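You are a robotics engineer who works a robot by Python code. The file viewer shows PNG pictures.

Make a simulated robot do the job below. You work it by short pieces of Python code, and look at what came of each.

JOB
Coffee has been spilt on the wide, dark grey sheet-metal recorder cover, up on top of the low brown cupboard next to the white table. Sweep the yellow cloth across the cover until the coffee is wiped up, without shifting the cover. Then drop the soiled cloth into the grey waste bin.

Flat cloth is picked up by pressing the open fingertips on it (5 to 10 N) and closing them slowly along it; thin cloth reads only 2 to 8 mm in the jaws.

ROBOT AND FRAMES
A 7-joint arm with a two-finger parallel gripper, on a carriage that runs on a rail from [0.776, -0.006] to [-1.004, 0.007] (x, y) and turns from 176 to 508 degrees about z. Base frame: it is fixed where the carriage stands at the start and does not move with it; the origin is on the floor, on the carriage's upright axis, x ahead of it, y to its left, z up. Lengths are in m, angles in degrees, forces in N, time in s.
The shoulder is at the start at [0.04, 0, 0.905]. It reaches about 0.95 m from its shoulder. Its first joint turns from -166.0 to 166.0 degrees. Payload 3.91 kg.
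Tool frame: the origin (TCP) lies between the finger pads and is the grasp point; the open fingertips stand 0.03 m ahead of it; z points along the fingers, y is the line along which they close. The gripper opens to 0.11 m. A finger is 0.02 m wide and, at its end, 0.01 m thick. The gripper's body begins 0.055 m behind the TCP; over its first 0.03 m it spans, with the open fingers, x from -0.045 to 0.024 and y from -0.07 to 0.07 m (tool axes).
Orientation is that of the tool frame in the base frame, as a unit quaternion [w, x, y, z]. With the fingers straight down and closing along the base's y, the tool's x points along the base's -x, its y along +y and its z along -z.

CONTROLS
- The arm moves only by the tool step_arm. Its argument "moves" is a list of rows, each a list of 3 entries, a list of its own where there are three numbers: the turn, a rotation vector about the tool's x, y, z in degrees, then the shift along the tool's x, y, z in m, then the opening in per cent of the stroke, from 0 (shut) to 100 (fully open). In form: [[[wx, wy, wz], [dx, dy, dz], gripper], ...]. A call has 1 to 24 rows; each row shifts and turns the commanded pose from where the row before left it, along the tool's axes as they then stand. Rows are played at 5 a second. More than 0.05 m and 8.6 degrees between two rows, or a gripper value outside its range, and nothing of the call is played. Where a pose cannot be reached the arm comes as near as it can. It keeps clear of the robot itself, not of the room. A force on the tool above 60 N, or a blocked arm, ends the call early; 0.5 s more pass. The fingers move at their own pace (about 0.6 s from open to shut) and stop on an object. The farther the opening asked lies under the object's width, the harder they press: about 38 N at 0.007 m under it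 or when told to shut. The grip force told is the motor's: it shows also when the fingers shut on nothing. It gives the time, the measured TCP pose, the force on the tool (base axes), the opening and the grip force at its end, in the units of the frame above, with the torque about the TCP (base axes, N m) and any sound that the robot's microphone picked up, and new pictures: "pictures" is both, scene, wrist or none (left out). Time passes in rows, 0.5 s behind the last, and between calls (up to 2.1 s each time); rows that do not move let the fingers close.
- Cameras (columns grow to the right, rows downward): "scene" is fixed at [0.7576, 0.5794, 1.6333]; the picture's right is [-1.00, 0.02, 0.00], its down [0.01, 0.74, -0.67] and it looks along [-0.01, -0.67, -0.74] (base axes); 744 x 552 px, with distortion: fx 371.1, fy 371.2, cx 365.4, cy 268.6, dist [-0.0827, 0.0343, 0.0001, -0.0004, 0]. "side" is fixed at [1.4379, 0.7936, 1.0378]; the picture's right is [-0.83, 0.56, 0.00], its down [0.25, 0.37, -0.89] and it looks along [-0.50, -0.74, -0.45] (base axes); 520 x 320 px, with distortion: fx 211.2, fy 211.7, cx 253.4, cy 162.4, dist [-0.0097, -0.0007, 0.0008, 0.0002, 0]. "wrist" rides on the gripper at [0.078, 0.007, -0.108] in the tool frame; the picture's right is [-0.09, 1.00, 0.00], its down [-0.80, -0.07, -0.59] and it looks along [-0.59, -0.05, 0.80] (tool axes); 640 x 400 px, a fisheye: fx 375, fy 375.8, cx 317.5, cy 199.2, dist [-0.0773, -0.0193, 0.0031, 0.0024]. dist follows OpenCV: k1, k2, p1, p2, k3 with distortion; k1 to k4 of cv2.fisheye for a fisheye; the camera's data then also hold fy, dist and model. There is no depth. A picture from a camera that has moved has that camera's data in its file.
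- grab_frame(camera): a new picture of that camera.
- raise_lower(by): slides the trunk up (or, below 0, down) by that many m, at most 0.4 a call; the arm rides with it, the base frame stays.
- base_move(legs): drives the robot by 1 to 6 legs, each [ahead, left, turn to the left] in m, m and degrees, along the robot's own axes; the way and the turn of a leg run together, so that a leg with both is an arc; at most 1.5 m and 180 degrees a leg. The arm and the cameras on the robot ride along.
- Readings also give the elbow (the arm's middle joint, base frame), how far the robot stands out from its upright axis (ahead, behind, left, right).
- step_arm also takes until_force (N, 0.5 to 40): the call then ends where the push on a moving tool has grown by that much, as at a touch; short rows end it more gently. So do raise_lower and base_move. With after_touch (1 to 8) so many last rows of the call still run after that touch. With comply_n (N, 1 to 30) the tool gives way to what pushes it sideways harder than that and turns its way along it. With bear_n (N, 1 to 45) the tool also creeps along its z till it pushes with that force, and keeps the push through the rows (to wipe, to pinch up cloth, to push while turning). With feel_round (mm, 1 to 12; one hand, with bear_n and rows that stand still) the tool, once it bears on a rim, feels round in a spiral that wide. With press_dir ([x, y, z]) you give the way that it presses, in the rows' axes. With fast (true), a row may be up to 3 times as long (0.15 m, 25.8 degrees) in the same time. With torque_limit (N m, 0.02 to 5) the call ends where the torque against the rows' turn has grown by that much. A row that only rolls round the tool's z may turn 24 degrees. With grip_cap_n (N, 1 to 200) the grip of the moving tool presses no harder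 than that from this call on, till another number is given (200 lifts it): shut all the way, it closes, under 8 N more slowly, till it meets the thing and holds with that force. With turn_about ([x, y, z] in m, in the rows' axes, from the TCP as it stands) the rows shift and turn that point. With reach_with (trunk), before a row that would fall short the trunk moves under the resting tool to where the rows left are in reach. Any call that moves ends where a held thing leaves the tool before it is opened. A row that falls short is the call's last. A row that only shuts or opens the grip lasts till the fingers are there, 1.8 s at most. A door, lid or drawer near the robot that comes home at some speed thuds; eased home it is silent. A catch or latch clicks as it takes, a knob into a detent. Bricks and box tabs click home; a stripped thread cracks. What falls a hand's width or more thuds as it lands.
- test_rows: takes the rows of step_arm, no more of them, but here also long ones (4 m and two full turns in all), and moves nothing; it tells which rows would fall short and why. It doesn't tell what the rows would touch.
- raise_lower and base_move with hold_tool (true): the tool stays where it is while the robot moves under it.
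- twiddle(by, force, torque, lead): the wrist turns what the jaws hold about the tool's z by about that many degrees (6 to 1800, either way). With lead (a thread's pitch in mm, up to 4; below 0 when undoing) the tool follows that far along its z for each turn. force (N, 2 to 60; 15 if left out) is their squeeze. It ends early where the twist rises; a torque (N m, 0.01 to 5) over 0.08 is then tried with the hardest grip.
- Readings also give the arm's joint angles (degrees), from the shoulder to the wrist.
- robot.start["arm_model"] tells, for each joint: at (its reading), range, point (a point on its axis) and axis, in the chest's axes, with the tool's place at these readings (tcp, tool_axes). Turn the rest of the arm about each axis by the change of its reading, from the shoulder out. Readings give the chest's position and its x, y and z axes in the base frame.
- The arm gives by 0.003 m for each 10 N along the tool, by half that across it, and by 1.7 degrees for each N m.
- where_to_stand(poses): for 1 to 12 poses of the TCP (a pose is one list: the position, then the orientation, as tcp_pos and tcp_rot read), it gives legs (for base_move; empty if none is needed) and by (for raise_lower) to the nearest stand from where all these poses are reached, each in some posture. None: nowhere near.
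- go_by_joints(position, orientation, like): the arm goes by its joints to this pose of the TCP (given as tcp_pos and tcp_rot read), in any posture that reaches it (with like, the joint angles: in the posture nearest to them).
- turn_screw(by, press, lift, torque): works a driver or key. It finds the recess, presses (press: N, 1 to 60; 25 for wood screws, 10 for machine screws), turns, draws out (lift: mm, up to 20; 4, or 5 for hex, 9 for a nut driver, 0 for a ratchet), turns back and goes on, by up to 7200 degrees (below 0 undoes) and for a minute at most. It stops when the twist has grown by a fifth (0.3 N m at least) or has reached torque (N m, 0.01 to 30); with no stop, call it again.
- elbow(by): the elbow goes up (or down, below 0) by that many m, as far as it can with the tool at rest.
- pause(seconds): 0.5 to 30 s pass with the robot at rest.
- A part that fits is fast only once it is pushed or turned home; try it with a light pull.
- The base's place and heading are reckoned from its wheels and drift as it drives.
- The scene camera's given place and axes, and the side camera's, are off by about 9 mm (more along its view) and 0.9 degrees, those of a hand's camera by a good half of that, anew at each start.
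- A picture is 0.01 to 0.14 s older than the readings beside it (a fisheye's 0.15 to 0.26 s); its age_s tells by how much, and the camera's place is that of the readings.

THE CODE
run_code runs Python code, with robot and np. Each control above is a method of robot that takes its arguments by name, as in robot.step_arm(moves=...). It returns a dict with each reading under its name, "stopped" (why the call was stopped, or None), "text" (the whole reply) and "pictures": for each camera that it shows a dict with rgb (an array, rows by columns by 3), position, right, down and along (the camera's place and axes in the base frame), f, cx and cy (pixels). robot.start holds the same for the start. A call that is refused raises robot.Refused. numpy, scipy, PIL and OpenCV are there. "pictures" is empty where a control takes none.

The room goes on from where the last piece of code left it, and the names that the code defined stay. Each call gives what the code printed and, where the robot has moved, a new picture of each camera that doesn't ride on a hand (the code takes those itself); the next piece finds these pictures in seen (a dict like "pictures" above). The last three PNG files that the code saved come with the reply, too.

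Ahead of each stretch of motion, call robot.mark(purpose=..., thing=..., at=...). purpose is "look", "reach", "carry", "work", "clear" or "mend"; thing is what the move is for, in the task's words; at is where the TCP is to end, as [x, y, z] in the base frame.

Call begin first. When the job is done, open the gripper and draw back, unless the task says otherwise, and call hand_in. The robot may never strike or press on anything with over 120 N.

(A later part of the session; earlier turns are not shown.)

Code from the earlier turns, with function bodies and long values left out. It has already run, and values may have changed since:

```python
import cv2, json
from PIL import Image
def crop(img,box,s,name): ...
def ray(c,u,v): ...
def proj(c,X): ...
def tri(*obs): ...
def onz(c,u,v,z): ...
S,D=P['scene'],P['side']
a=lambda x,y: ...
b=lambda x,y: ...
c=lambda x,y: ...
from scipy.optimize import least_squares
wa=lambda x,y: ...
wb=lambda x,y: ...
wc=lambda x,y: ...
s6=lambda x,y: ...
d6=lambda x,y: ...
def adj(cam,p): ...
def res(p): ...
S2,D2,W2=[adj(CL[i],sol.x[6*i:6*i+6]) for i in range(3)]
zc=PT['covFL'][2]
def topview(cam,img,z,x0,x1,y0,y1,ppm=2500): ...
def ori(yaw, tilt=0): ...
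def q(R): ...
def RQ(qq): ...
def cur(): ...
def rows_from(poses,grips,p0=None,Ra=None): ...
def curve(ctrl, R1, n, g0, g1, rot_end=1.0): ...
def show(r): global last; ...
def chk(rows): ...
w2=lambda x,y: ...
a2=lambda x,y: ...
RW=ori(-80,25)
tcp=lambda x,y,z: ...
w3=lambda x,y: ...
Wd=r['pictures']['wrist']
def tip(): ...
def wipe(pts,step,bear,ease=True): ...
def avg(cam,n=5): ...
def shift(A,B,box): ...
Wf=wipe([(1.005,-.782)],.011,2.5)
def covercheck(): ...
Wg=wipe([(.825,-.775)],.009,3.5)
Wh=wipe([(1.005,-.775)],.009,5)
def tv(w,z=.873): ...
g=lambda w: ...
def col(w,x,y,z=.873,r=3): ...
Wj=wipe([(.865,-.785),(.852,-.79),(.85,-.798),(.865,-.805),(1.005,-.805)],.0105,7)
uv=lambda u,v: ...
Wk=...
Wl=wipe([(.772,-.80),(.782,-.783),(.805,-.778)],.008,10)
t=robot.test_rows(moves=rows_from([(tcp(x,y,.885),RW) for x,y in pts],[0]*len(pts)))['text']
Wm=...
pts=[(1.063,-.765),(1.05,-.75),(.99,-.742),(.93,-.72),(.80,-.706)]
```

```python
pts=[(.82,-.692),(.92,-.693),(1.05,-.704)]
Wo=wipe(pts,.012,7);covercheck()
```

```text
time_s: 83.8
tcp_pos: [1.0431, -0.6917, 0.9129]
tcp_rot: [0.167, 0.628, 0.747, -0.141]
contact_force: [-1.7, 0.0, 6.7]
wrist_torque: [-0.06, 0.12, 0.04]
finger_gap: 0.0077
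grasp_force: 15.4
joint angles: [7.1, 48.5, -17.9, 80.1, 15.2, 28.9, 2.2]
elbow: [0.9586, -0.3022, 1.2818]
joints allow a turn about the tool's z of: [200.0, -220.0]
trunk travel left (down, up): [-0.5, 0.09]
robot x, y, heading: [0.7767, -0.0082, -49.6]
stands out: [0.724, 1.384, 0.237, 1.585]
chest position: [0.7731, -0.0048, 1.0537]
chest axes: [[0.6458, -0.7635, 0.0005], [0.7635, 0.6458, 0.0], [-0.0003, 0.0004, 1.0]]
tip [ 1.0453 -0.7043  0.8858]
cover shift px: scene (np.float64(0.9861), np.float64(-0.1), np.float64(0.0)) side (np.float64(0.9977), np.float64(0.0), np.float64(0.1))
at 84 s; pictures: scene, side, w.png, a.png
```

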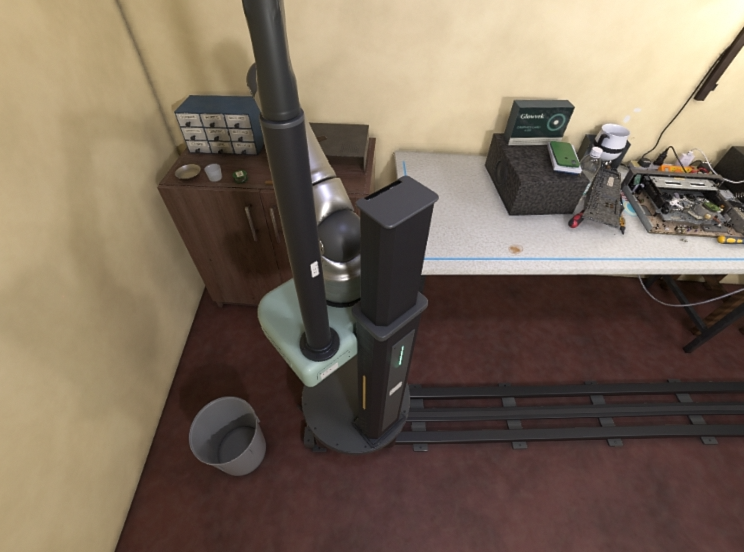

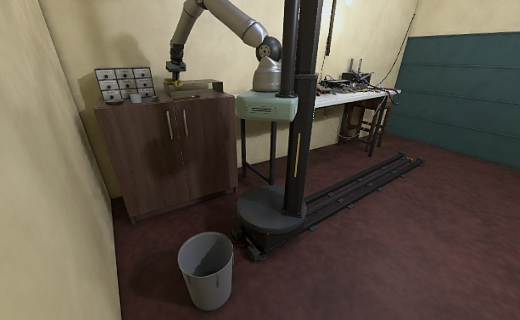

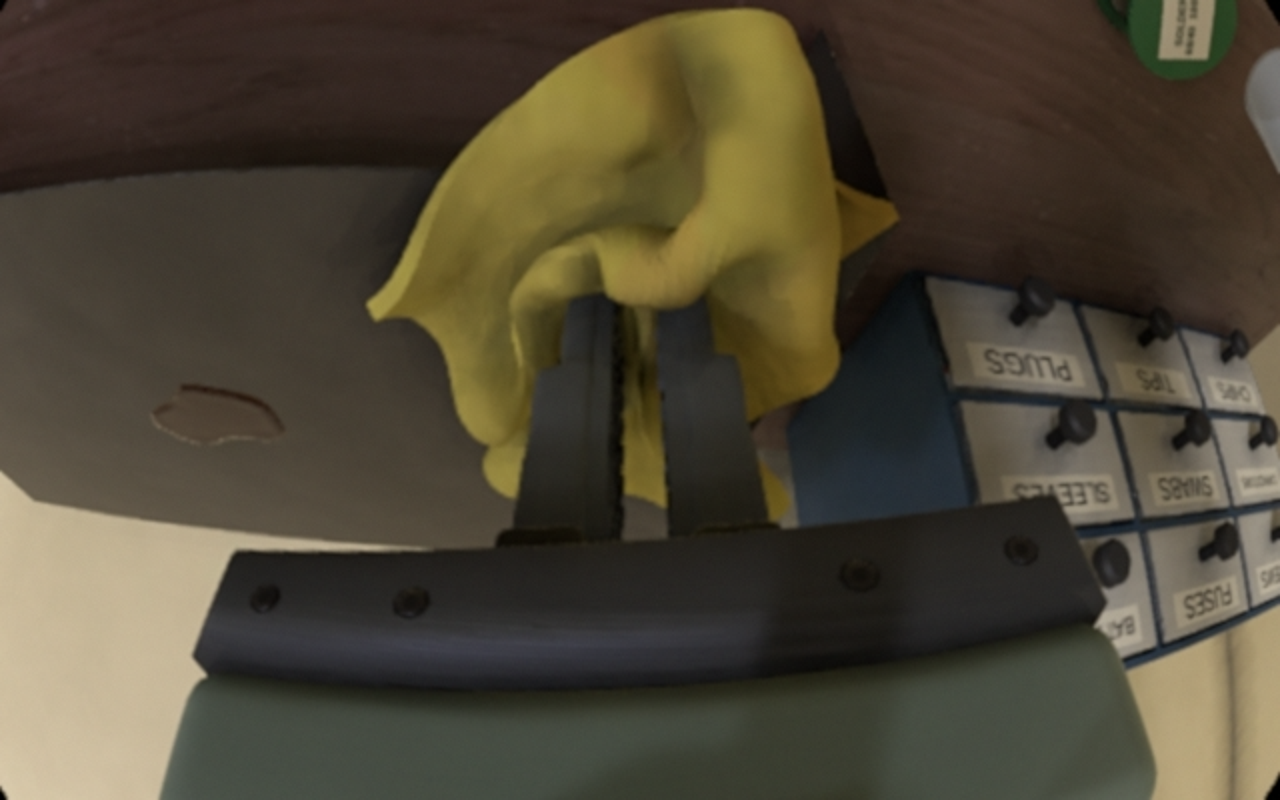

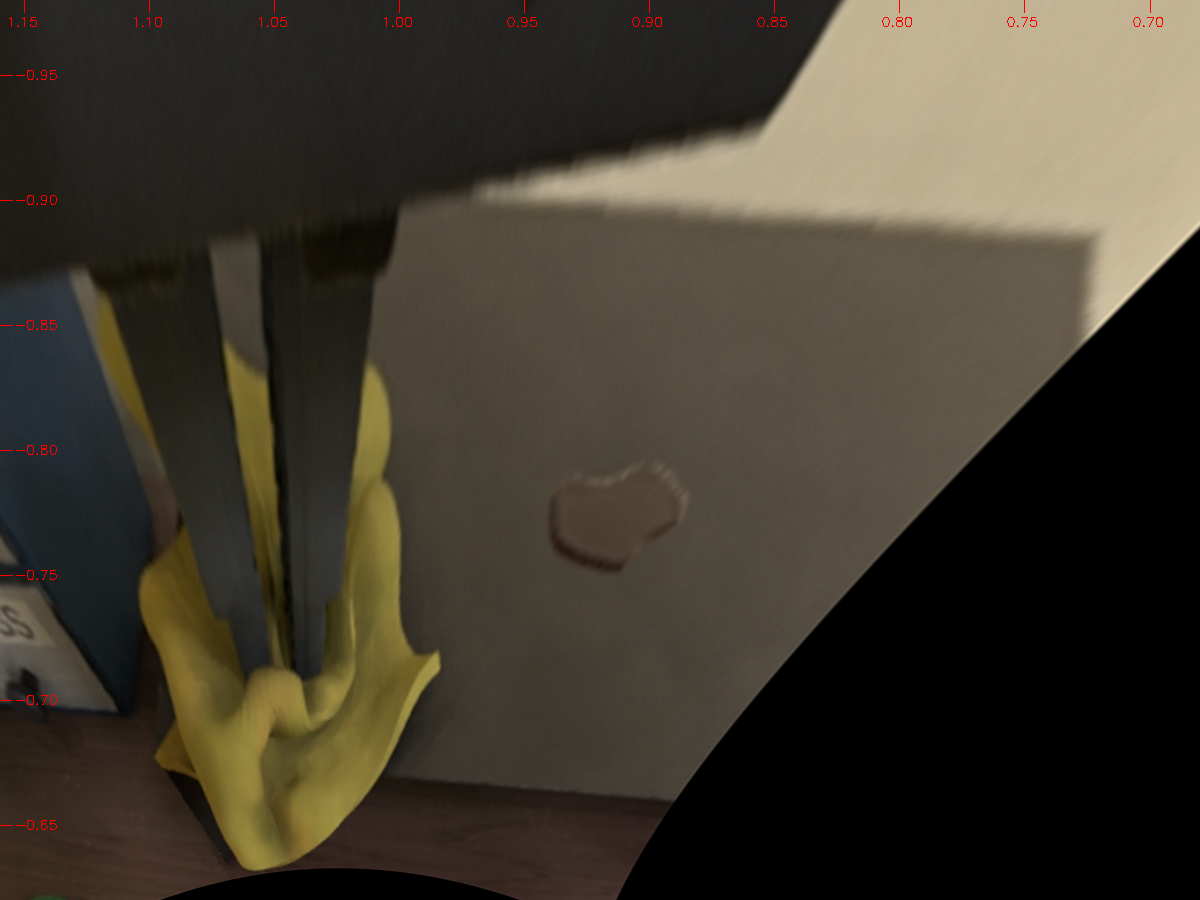

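```python
def zoom(w,half=42):
    u,v=proj(w,[.909,-.777,.875])[0];u=int(np.clip(u,half*1.4,640-half*1.4));v=int(v)
    im=w['rgb'][v-half:v+half,u-int(half*1.4):u+int(half*1.4)].astype(float)
    im=np.clip(im*2.3,0,255).astype(np.uint8)
    return np.array(Image.fromarray(im).resize((464,336),Image.BICUBIC))
L=[('d',Wd),('g',Wg),('l',Wl),('f',Wf),('h',Wh),('j',Wj),('k',Wk),('m',Wm),('o',Wo)]
ims=[]
for n,w in L:
    z=zoom(w);cv2.putText(z,n,(8,24),0,.9,(255,255,0),2);ims.append(z)
Image.fromarray(np.vstack([np.hstack(ims[i:i+3]) for i in(0,3,6)])).save('a.png')
A=avg('scene',8);crop(np.clip(A*1.5,0,255).astype(np.uint8),(300,110,380,170),12,'b.png')
```

```text
at 84 s; pictures: a.png, b.png
```

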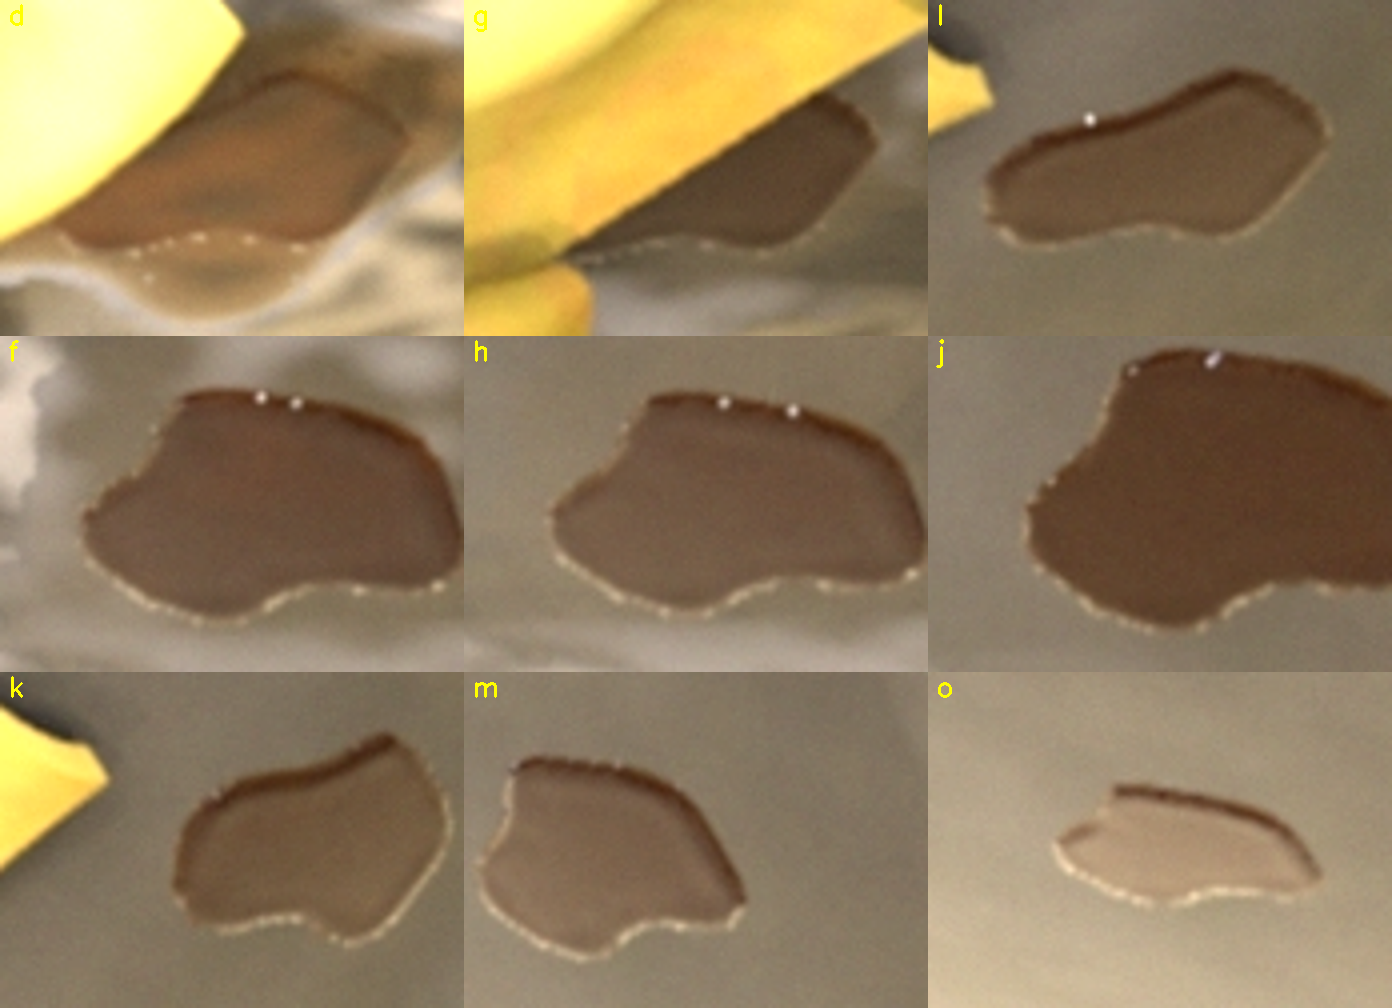

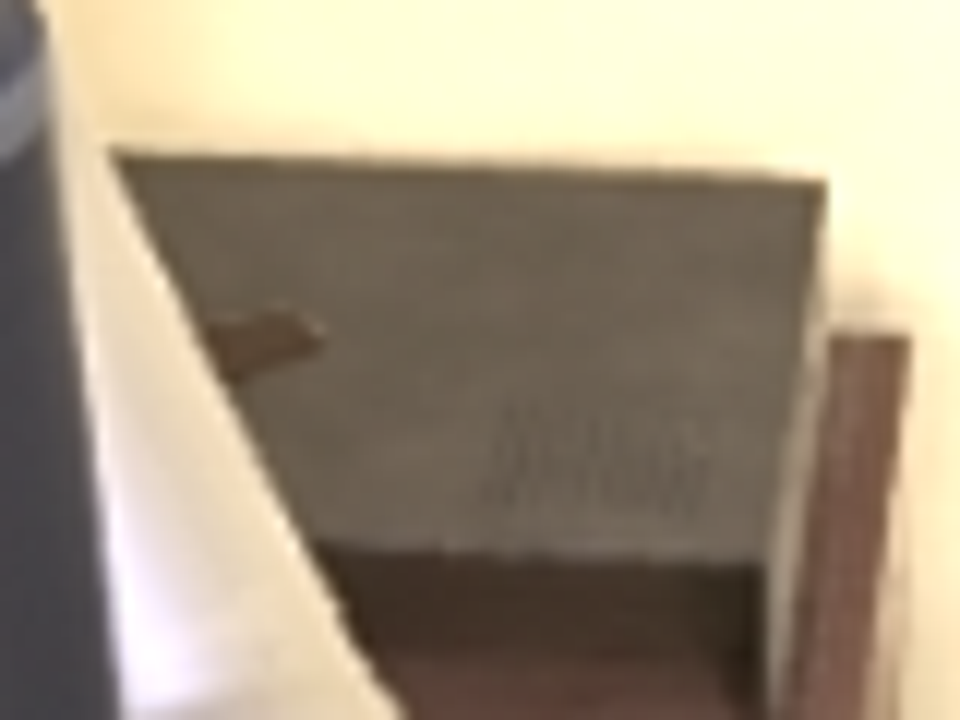

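```python
cx,cy=.906,-.783
def circ(a0,a1,r=.022): return [(cx+r*np.cos(t),cy+r*np.sin(t)) for t in np.radians(np.arange(a0,a1+1,15))]
_=wipe(circ(120,120+360*2),.0195,8);covercheck()
_=wipe(circ(135,120+360*3),.0185,8);covercheck()
Wp=wipe(circ(135,270+360)+[(.95,-.795),(1.005,-.775)],.0135,8);covercheck()
```

```text
time_s: 89.0
tcp_pos: [0.8965, -0.7508, 0.9126]
tcp_rot: [0.168, 0.626, 0.748, -0.14]
contact_force: [2.0, 0.1, 7.7]
wrist_torque: [-0.01, -0.04, 0.05]
finger_gap: 0.0077
grasp_force: 15.2
joint angles: [27.3, 50.5, -9.4, 74.3, 15.7, 31.1, -13.3]
elbow: [0.8636, -0.3465, 1.2678]
joints allow a turn about the tool's z of: [210.0, -200.0]
trunk travel left (down, up): [-0.5, 0.09]
robot x, y, heading: [0.7767, -0.0082, -49.6]
stands out: [0.675, 1.384, 0.237, 1.585]
chest position: [0.7733, -0.0048, 1.0537]
chest axes: [[0.6459, -0.7634, 0.0004], [0.7634, 0.6459, -0.0002], [-0.0002, 0.0004, 1.0]]
tip [ 0.8988 -0.7634  0.8855]
cover shift px: scene (np.float64(0.9861), np.float64(-0.1), np.float64(0.0)) side (np.float64(0.9977), np.float64(0.0), np.float64(0.1))
time_s: 94.3
tcp_pos: [0.8915, -0.7513, 0.9119]
tcp_rot: [0.168, 0.626, 0.748, -0.141]
contact_force: [1.5, -0.3, 8.0]
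wrist_torque: [-0.05, -0.05, 0.09]
finger_gap: 0.0077
grasp_force: 15.6
joint angles: [28.3, 50.3, -8.4, 74.5, 14.4, 30.9, -12.9]
elbow: [0.8604, -0.3433, 1.2683]
joints allow a turn about the tool's z of: [210.0, -200.0]
trunk travel left (down, up): [-0.5, 0.09]
robot x, y, heading: [0.7767, -0.0082, -49.6]
stands out: [0.672, 1.384, 0.237, 1.585]
chest position: [0.7734, -0.0047, 1.0536]
chest axes: [[0.6459, -0.7634, 0.0004], [0.7634, 0.6459, -0.0003], [0.0, 0.0005, 1.0]]
tip [ 0.8937 -0.7639  0.8848]
cover shift px: scene (np.float64(0.9863), np.float64(-0.1), np.float64(0.0)) side (np.float64(0.9976), np.float64(0.0), np.float64(0.1))
time_s: 99.5
tcp_pos: [1.0015, -0.7632, 0.9116]
tcp_rot: [0.166, 0.626, 0.748, -0.142]
contact_force: [-1.1, -1.4, 7.6]
wrist_torque: [-0.09, 0.05, 0.09]
finger_gap: 0.0077
grasp_force: 15.6
joint angles: [17.4, 56.0, -12.7, 63.7, 11.8, 36.2, 0.0]
elbow: [0.9246, -0.3467, 1.2371]
joints allow a turn about the tool's z of: [200.0, -210.0]
trunk travel left (down, up): [-0.5, 0.09]
robot x, y, heading: [0.7767, -0.0082, -49.6]
stands out: [0.752, 1.384, 0.237, 1.585]
chest position: [0.7732, -0.0047, 1.0536]
chest axes: [[0.6458, -0.7635, 0.0005], [0.7635, 0.6458, -0.0002], [-0.0002, 0.0005, 1.0]]
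tip [ 1.0036 -0.7758  0.8845]
cover shift px: scene (np.float64(0.9862), np.float64(-0.1), np.float64(0.0)) side (np.float64(0.9978), np.float64(0.0), np.float64(0.1))
at 100 s; pictures: scene, side, w.png, a.png
```

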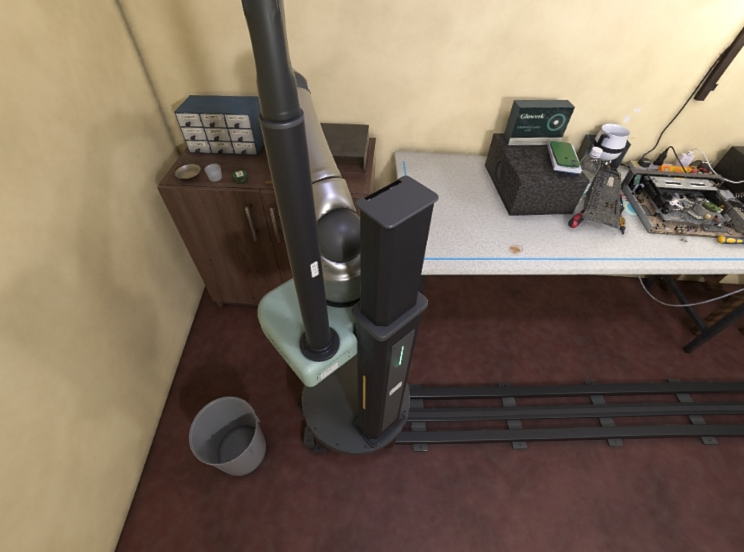

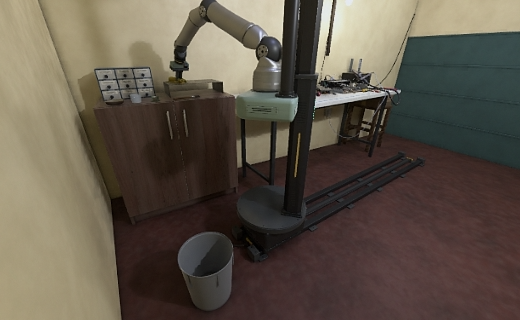

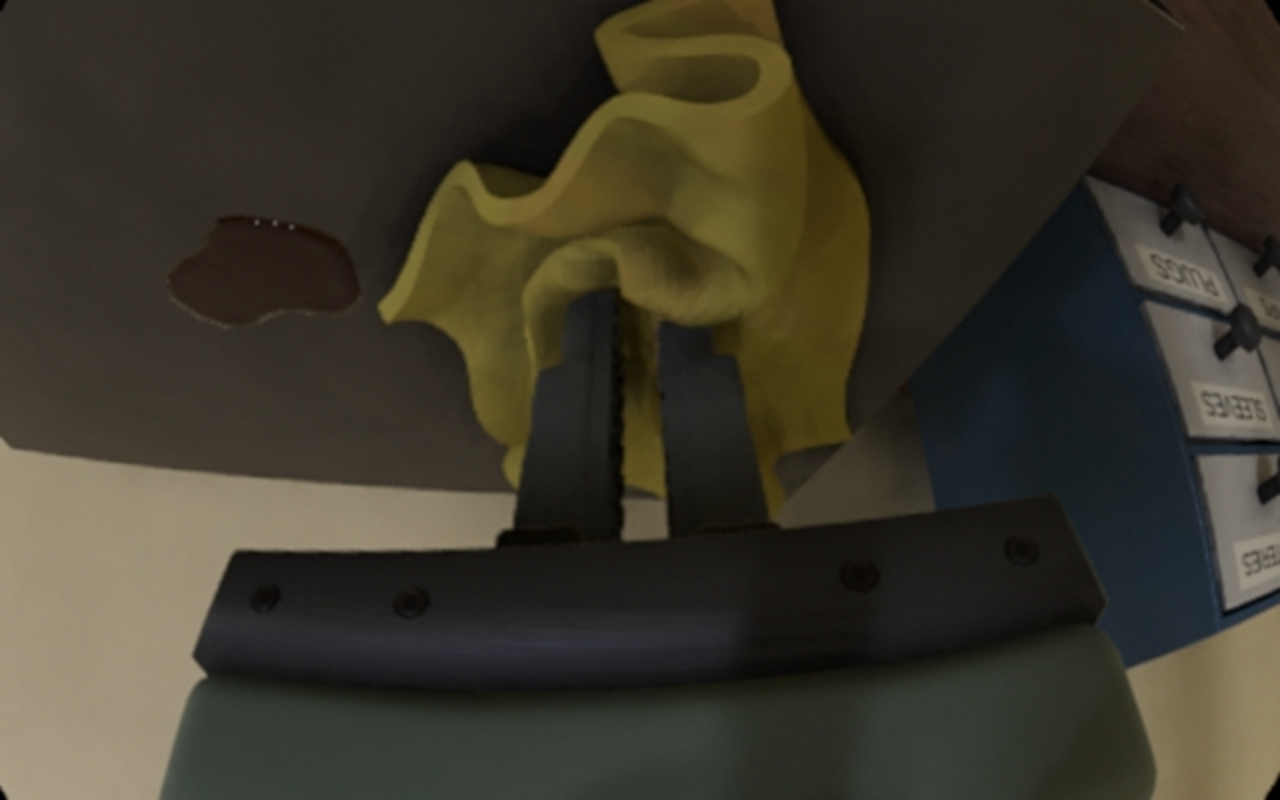

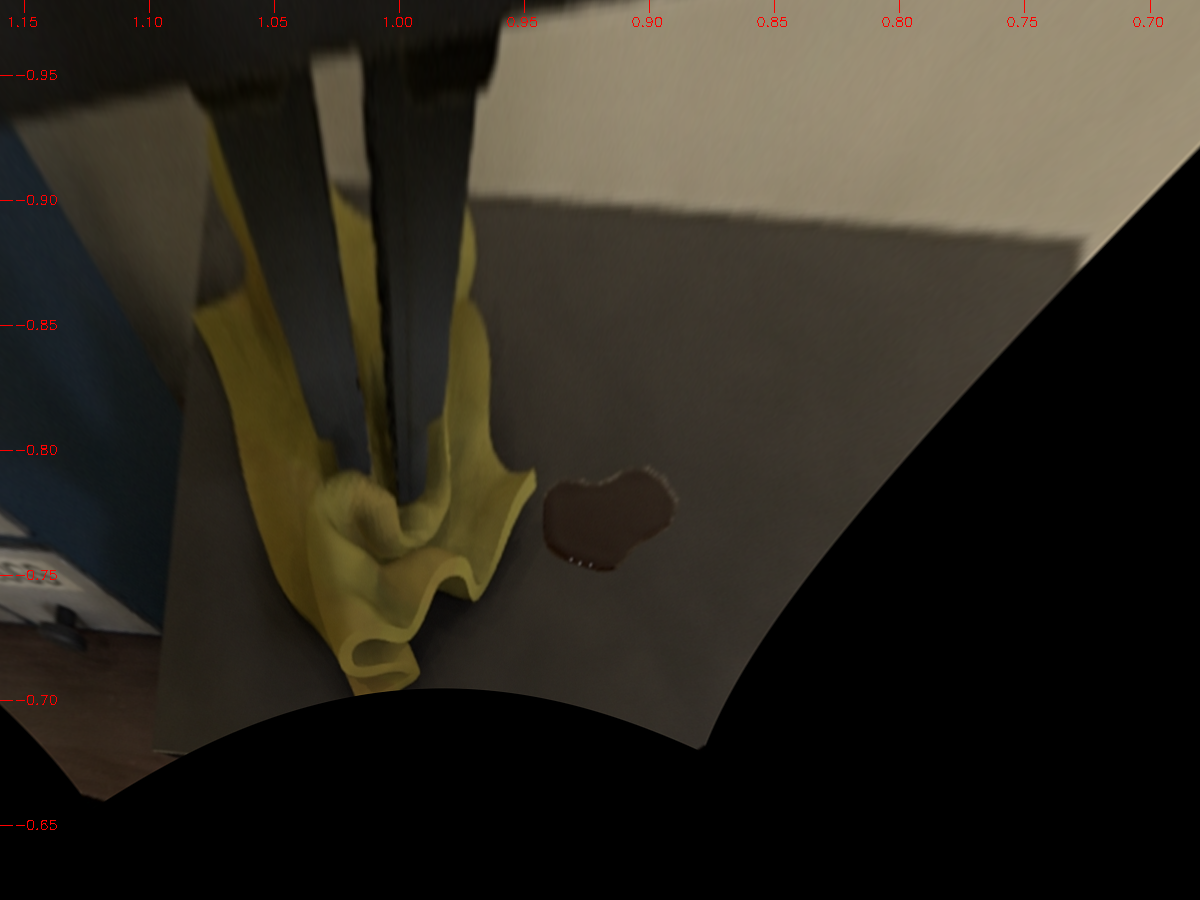

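```python
end=[1.15,-0.38,1.02]
rows=curve([(1.0,-0.76,1.06),(1.05,-0.62,1.07),end],ori(-50,5),18,0,0)
chk(rows)
robot.mark(purpose='carry',thing='soiled yellow cloth to the grey waste bin',at=end)
r=robot.step_arm(moves=rows,pictures='wrist');show(r)
Wq=r['pictures']['wrist'];Image.fromarray(Wq['rgb']).resize((1280,800),Image.BICUBIC).save('w.png')
A=avg('scene',6);crop(np.clip(A*1.3,0,255).astype(np.uint8),(250,100,390,190),9,'b.png');covercheck()
```

```text
max step 0.0306 max turn 2.25
every row is in reach
time_s: 103.6
tcp_pos: [1.1515, -0.3797, 1.018]
tcp_rot: [0.042, 0.423, 0.905, -0.015]
contact_force: [0.4, -0.8, -0.3]
wrist_torque: [-0.02, 0.03, -0.06]
finger_gap: 0.0077
grasp_force: 14.9
joint angles: [-8.5, 19.0, -3.6, 106.7, 1.4, 49.3, 4.6]
elbow: [0.9194, -0.1426, 1.4003]
joints allow a turn about the tool's z of: [220.0, -230.0]
trunk travel left (down, up): [-0.5, 0.09]
robot x, y, heading: [0.7767, -0.0082, -49.6]
stands out: [0.569, 1.384, 0.237, 1.585]
chest position: [0.7741, -0.005, 1.0544]
chest axes: [[0.6458, -0.7635, 0.0], [0.7635, 0.6458, -0.0001], [0.0001, 0.0, 1.0]]
cover shift px: scene (np.float64(0.9861), np.float64(-0.1), np.float64(0.0)) side (np.float64(0.9977), np.float64(0.0), np.float64(0.1))
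at 105 s; pictures: scene, side, w.png, b.png
```

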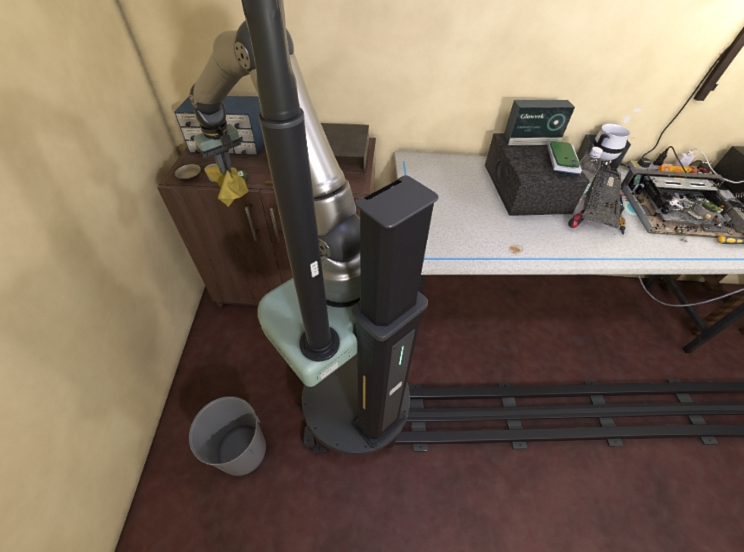

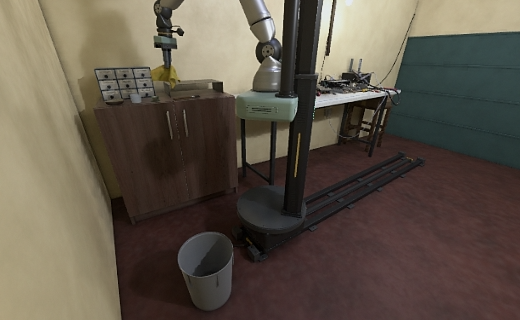

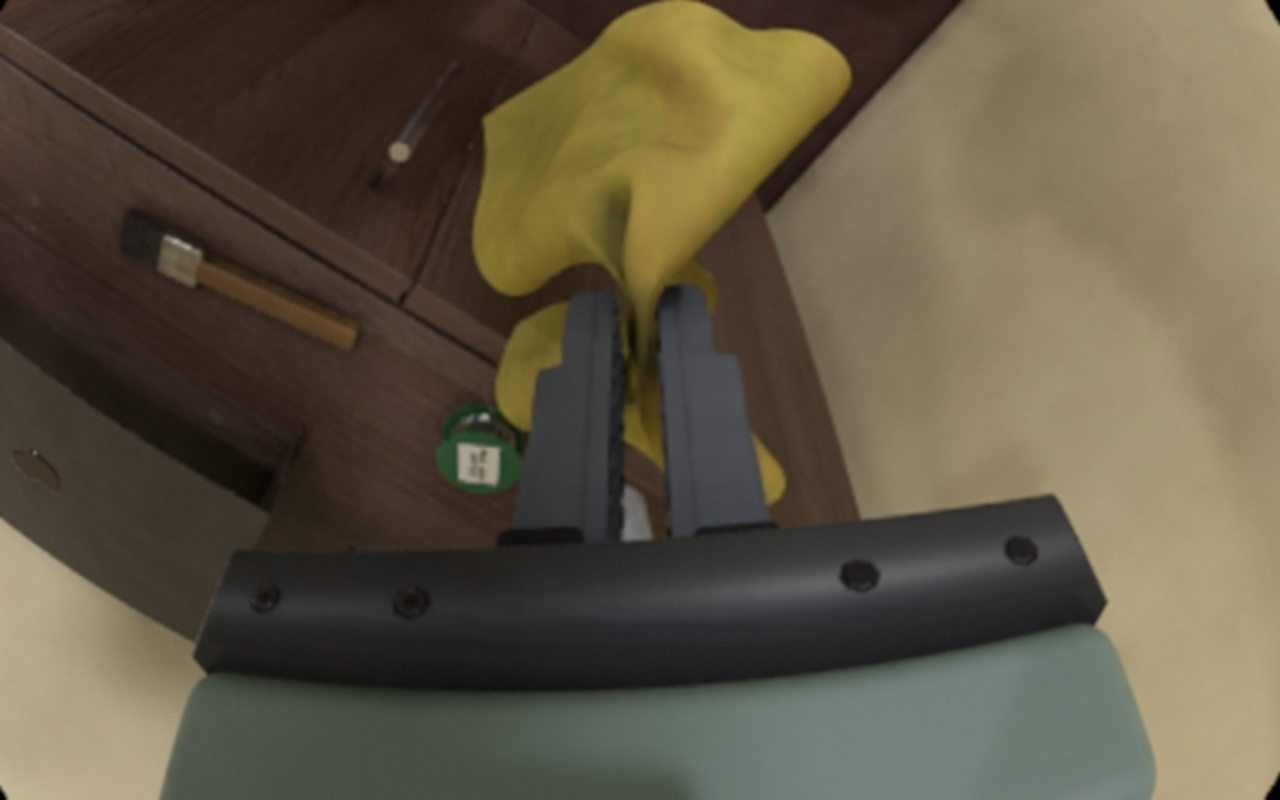

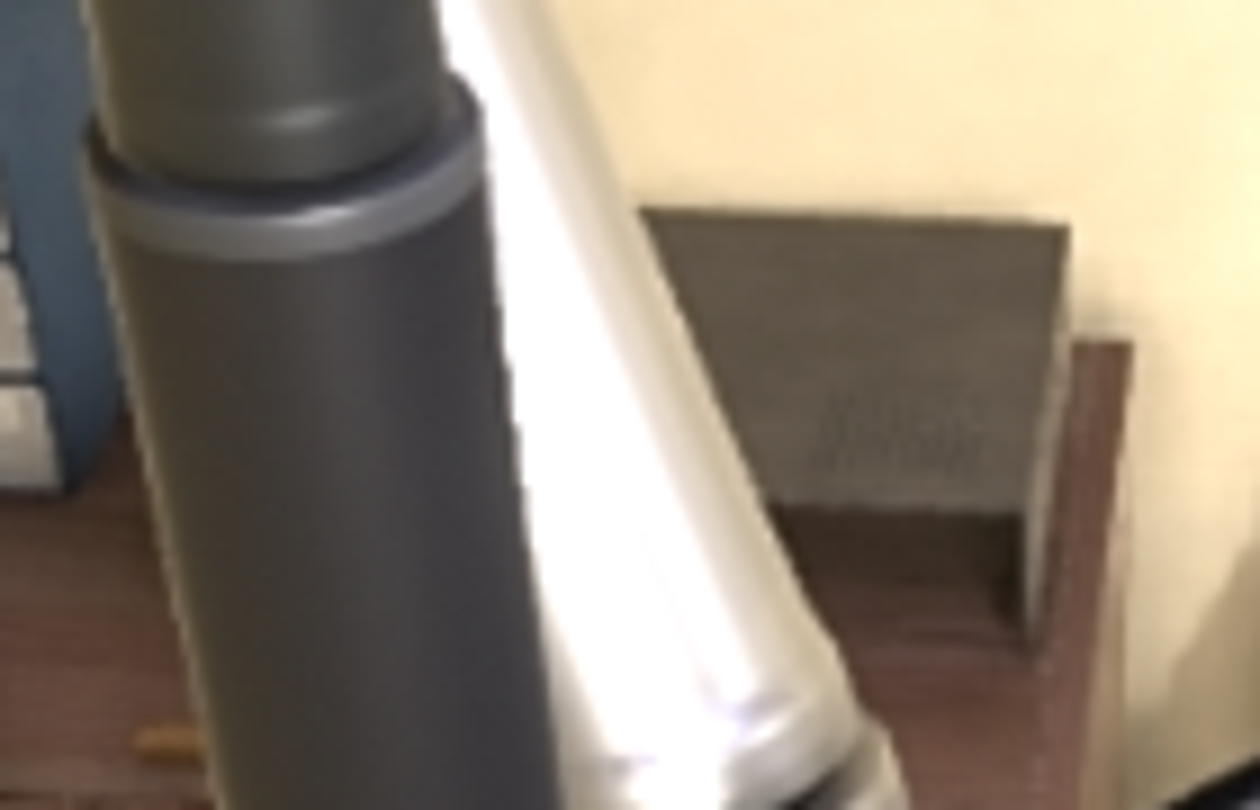

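```python
sp=[(365,160),(118,400),(290,566),(520,330),(470,202),(192,243),(152,510),(430,510)]
dp=[(295,132),(109,285),(240,403),(437,230),(170,182),(380,345),(400,160),(140,365)]
wp=[(535,565),(353,700),(520,827),(692,685),(400,610),(400,795),(650,775),(640,595)]
def rr(p):
    r=[]
    for cam,pts,f in((S2,sp,s6),(D2,dp,d6),(W2,wp,wc)):
        for x,y in pts:
            _,u,v=f(x,y);X=onz(cam,u,v,p[2]) if 0 else (lambda o,d:o+d*(p[2]-o[2])/d[2])(*ray(cam,u,v))
            r.append(np.hypot(X[0]-p[0],X[1]-p[1])-p[3])
    return r
s=least_squares(rr,[1.26,.13,.25,.11]);print(s.x.round(3),np.abs(s.fun).max().round(3))
bx,by,bz,br=s.x
end=[bx,by,.70]
rows=curve([(1.30,-0.15,1.0),(bx+.02,by,.92),end],ori(10),20,0,0)
chk(rows)
```

```text
[1.257 0.128 0.259 0.119] 0.004
max step 0.0378 max turn 3.35
every row is in reach
at 105 s; pictures: scene, side
```

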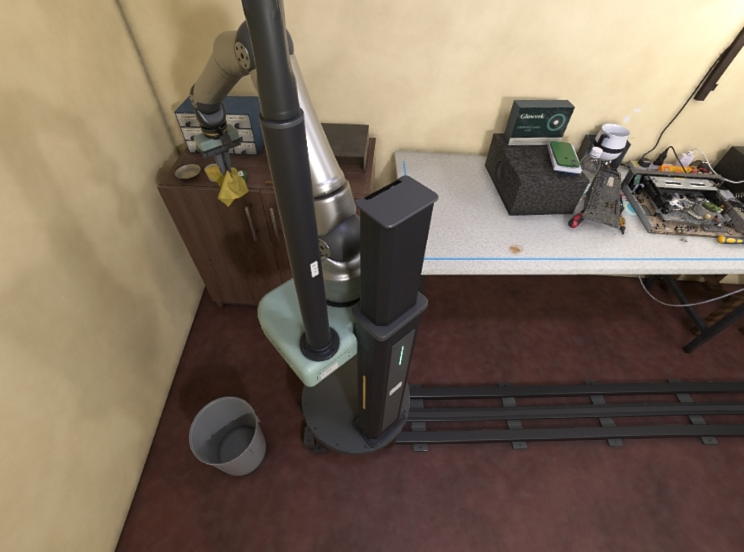

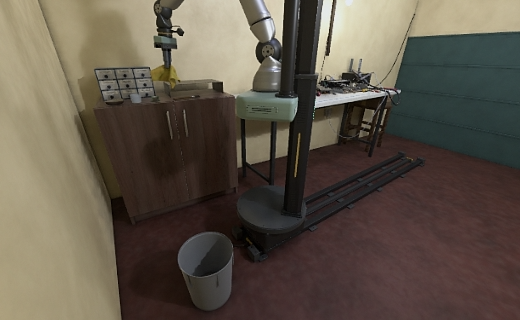

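```python
robot.mark(purpose='carry',thing='soiled yellow cloth to the grey waste bin',at=[float(bx),float(by),.33])
r=robot.step_arm(moves=rows);show(r)
if r['stopped'] is None and np.linalg.norm(cur()[0]-end)<.01:
    r=robot.raise_lower(by=-.37);show(r)
w=robot.grab_frame(camera='wrist')['pictures']['wrist'];Image.fromarray(w['rgb']).resize((1280,800),Image.BICUBIC).save('w.png')
g=robot.grab_frame(camera='side')['pictures']['side'];crop(g['rgb'],(150,170,280,320),6,'b.png')
```

```text
time_s: 109.4
tcp_pos: [1.2552, 0.1286, 0.7022]
tcp_rot: [-0.001, -0.088, 0.996, 0.001]
contact_force: [0.0, 0.1, -0.8]
wrist_torque: [0.03, -0.04, -0.07]
finger_gap: 0.0077
grasp_force: 15.6
joint angles: [-62.4, 56.3, 8.9, 105.9, -22.3, 19.5, 28.5]
elbow: [1.128, 0.0418, 1.2331]
joints allow a turn about the tool's z of: [210.0, -240.0]
trunk travel left (down, up): [-0.5, 0.09]
robot x, y, heading: [0.7767, -0.0082, -49.6]
stands out: [0.269, 1.384, 0.503, 1.585]
chest position: [0.774, -0.0049, 1.0544]
chest axes: [[0.6458, -0.7635, 0.0001], [0.7635, 0.6458, 0.0], [0.0, 0.0001, 1.0]]
time_s: 114.5
tcp_pos: [1.2548, 0.129, 0.3321]
tcp_rot: [-0.001, -0.088, 0.996, 0.001]
contact_force: [0.3, -0.2, -0.1]
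wrist_torque: [0.03, -0.02, -0.05]
finger_gap: 0.0077
grasp_force: 15.1
joint angles: [-62.7, 56.4, 8.5, 105.8, -21.5, 19.3, 27.9]
elbow: [1.1263, 0.0478, 0.8663]
trunk travel left (down, up): [-0.13, 0.46]
robot x, y, heading: [0.7767, -0.0082, -49.6]
stands out: [0.269, 1.384, 0.503, 1.585]
chest position: [0.7735, -0.0052, 0.6869]
chest axes: [[0.6458, -0.7635, 0.0], [0.7635, 0.6458, 0.0], [0.0, 0.0, 1.0]]
at 114 s; pictures: scene, side, w.png, b.png
```

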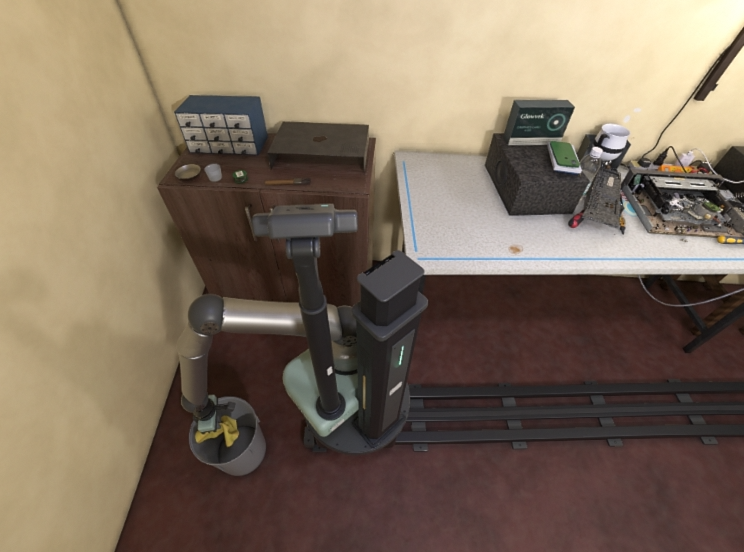

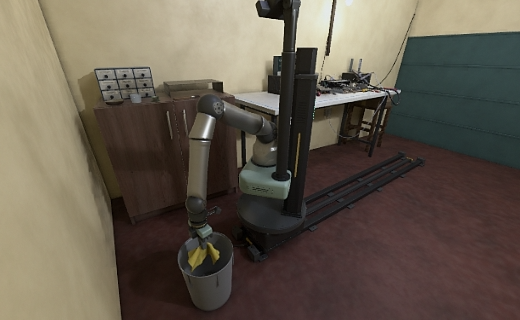

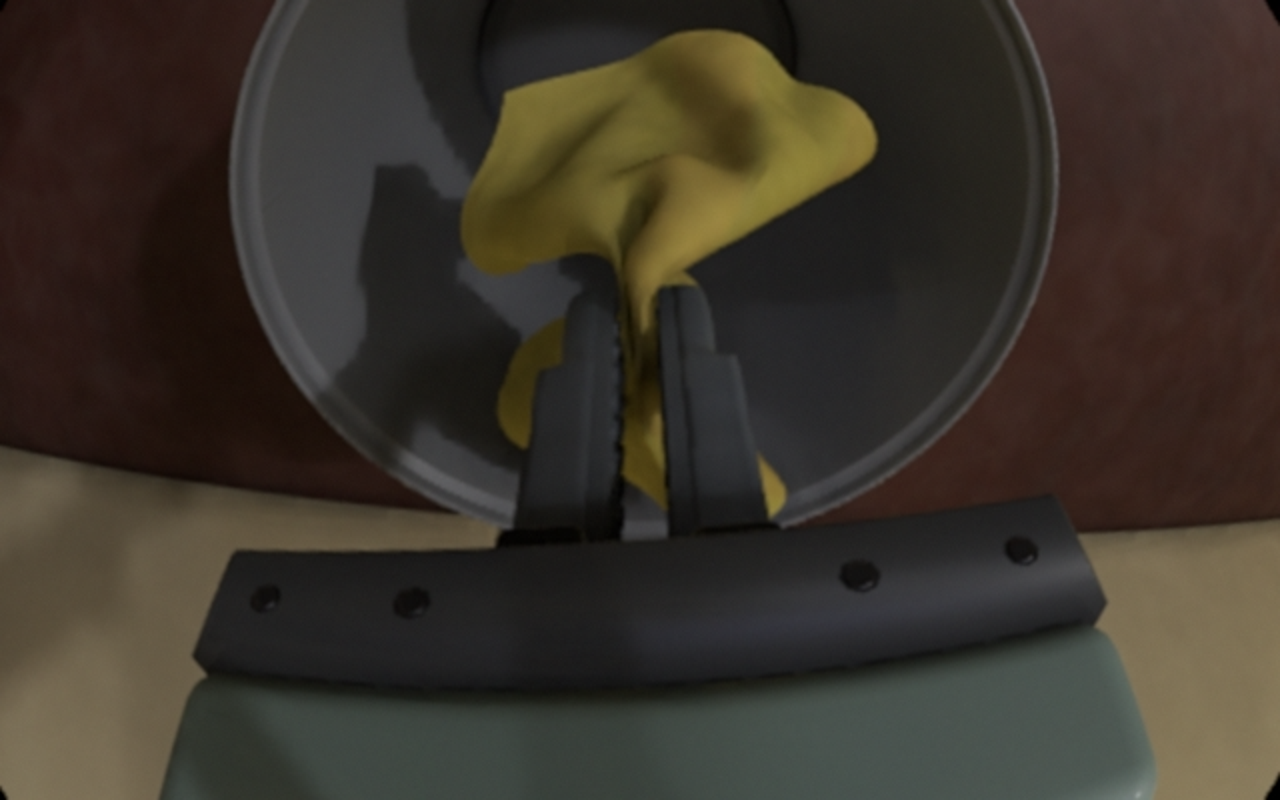

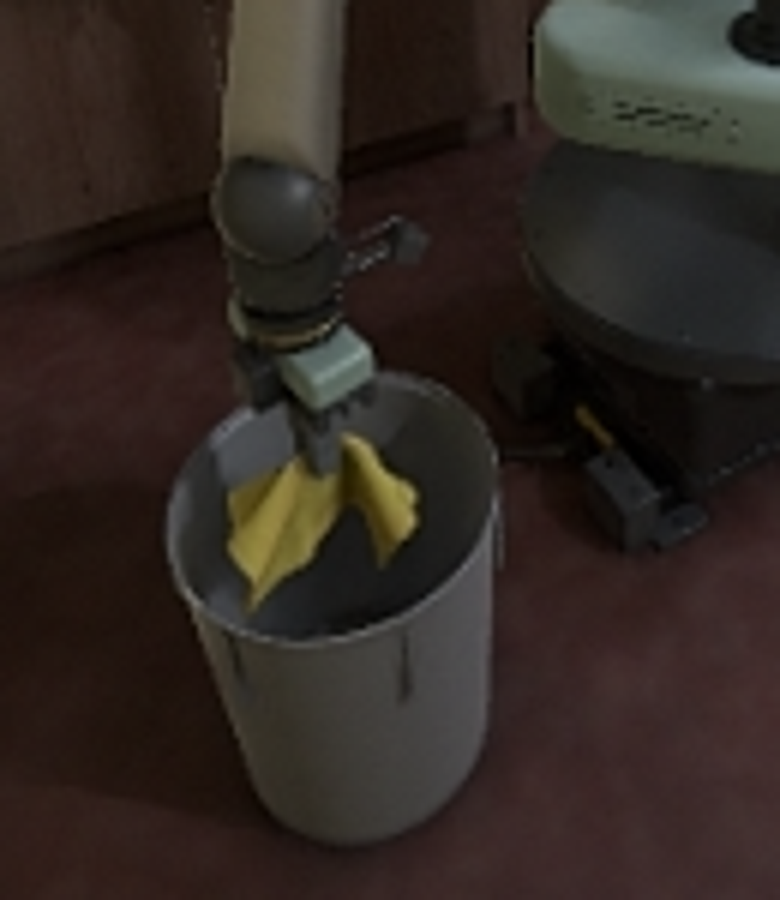

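```python
A=avg('scene',10).astype(np.uint8)
t0=topview(S2,S['rgb'],zc,.68,1.16,-.98,-.62,ppm=1400);t1=topview(S2,A,zc,.68,1.16,-.98,-.62,ppm=1400)
Image.fromarray(np.clip(np.hstack([t0,t1])*1.5,0,255).astype(np.uint8)).save('a.png')
print('left corner',shift(S['rgb'],A,(264,146,276,168)),'back left',shift(S['rgb'],A,(276,116,292,128)),'right',shift(S['rgb'],A,(358,119,374,135)))
```

```text
left corner (np.float64(0.9892), np.float64(-0.1), np.float64(0.0)) back left (np.float64(0.9991), np.float64(0.0), np.float64(0.0)) right (np.float64(0.9863), np.float64(-0.1), np.float64(0.0))
at 114 s; pictures: a.png
```

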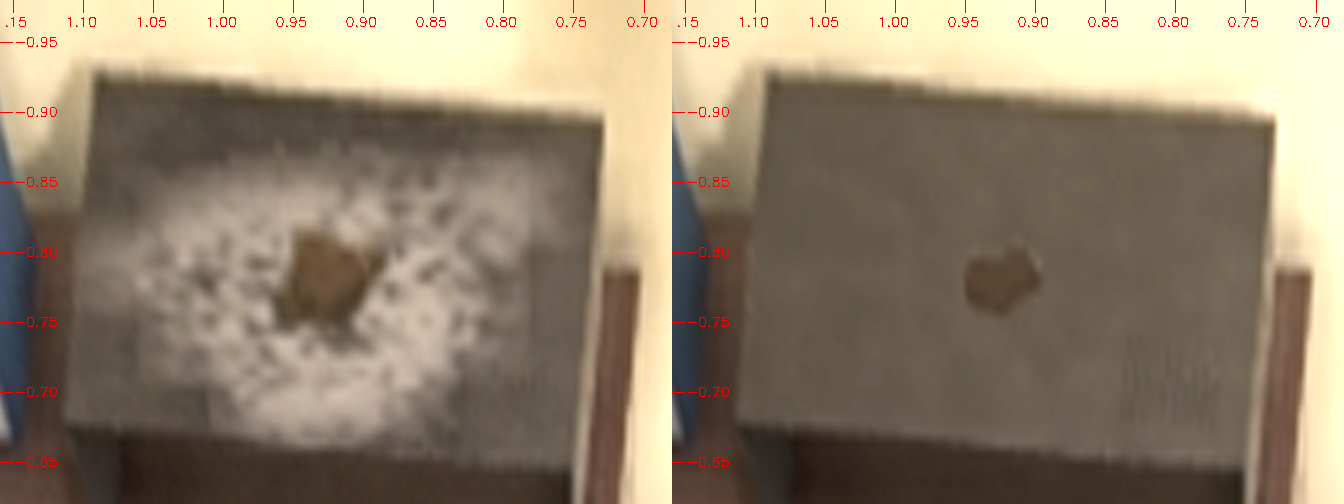

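```python
robot.mark(purpose='clear',thing='soiled yellow cloth in the grey waste bin',at=[float(bx),float(by),.53])
rows=[[[0,0,0],[0,0,0],g] for g in(60,100,100)]+[[[0,0,0],[0,0,-d],100] for d in(.01,.025,.04,.045,.04,.028,.012)]
r=robot.step_arm(moves=rows,pictures='wrist');show(r)
Image.fromarray(r['pictures']['wrist']['rgb']).resize((1280,800),Image.BICUBIC).save('w.png')
A=avg('scene',4).astype(np.uint8);crop(np.hstack([S['rgb'][380:490,170:290],A[380:490,170:290]]),(0,0,240,110),5,'a.png')
```

```text
time_s: 117.7
tcp_pos: [1.2541, 0.1298, 0.5322]
tcp_rot: [0.0, -0.087, 0.996, 0.001]
contact_force: [-0.2, -0.9, -0.6]
wrist_torque: [0.02, 0.01, 0.02]
finger_gap: 0.1096
grasp_force: 0.0
joint angles: [-55.5, 31.9, 17.7, 110.0, -14.3, 40.2, 21.8]
elbow: [1.0292, -0.0018, 0.9901]
joints allow a turn about the tool's z of: [190.0, -230.0]
trunk travel left (down, up): [-0.13, 0.46]
robot x, y, heading: [0.7767, -0.0082, -49.6]
stands out: [0.274, 1.384, 0.506, 1.585]
chest position: [0.7735, -0.0052, 0.6869]
chest axes: [[0.6458, -0.7635, 0.0], [0.7635, 0.6458, 0.0], [0.0, 0.0, 1.0]]
at 118 s; pictures: scene, side, w.png, a.png
```

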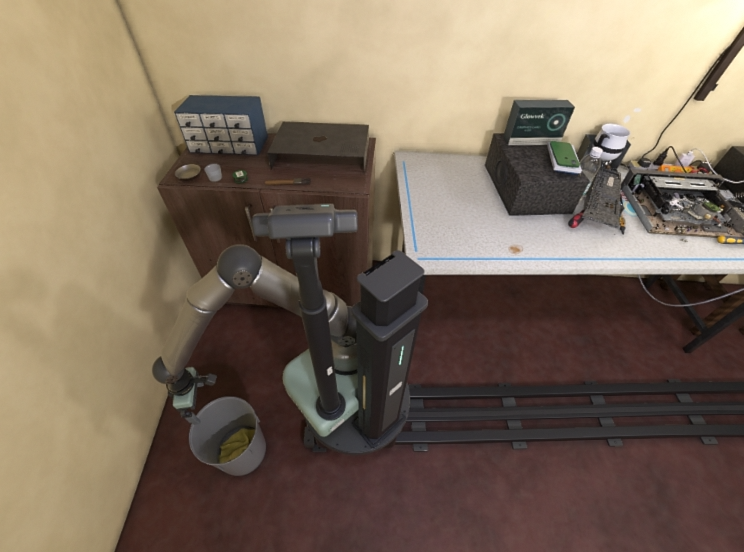

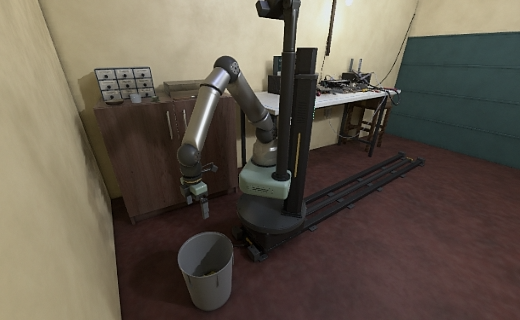

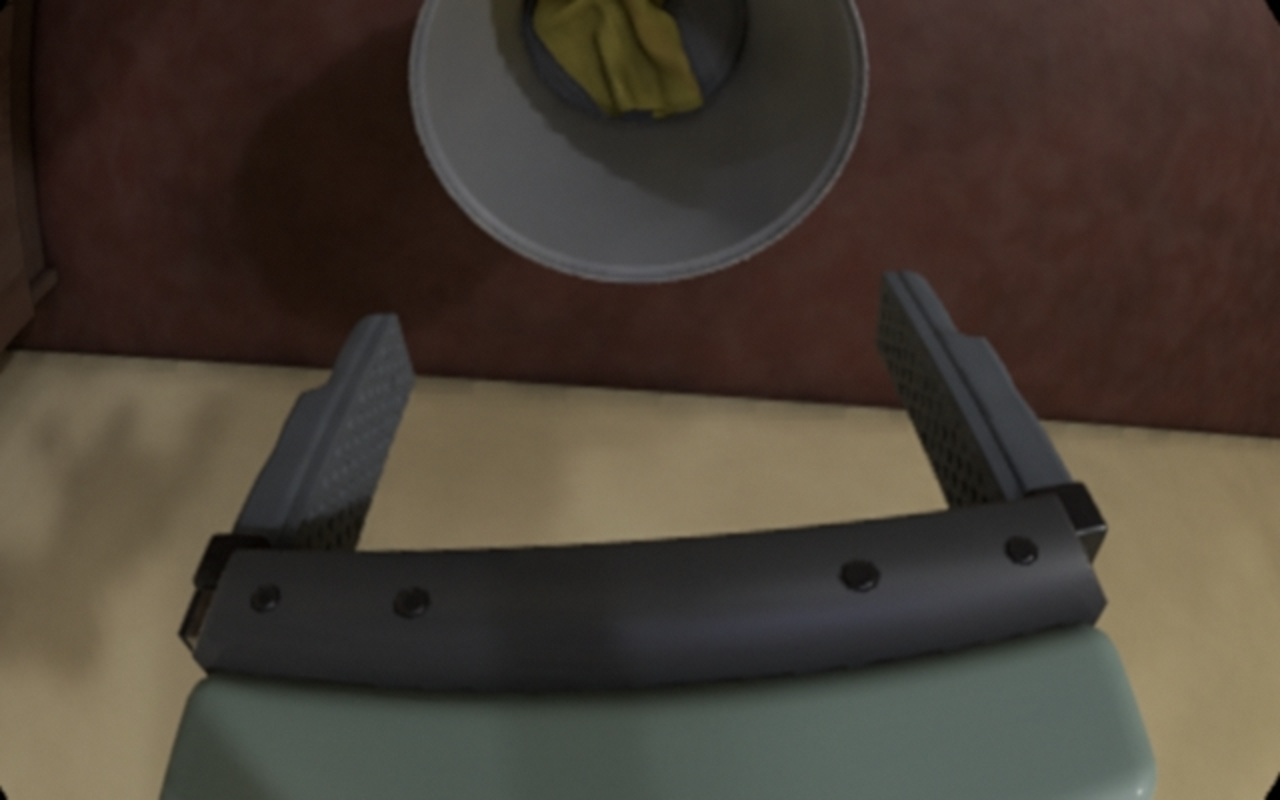

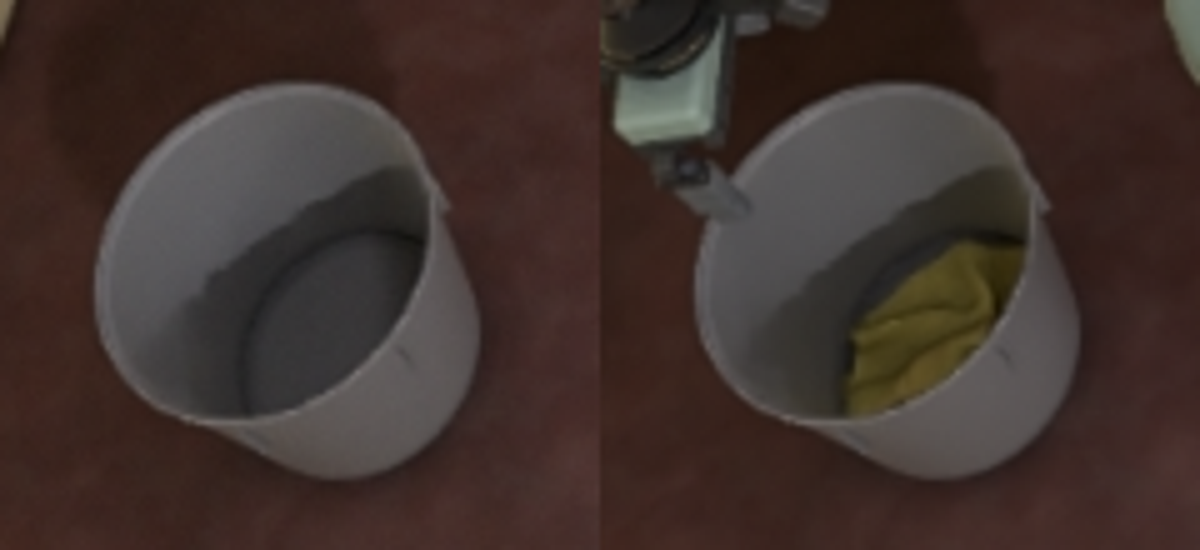

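Request:
hand_in()

```text
Handed in.
```

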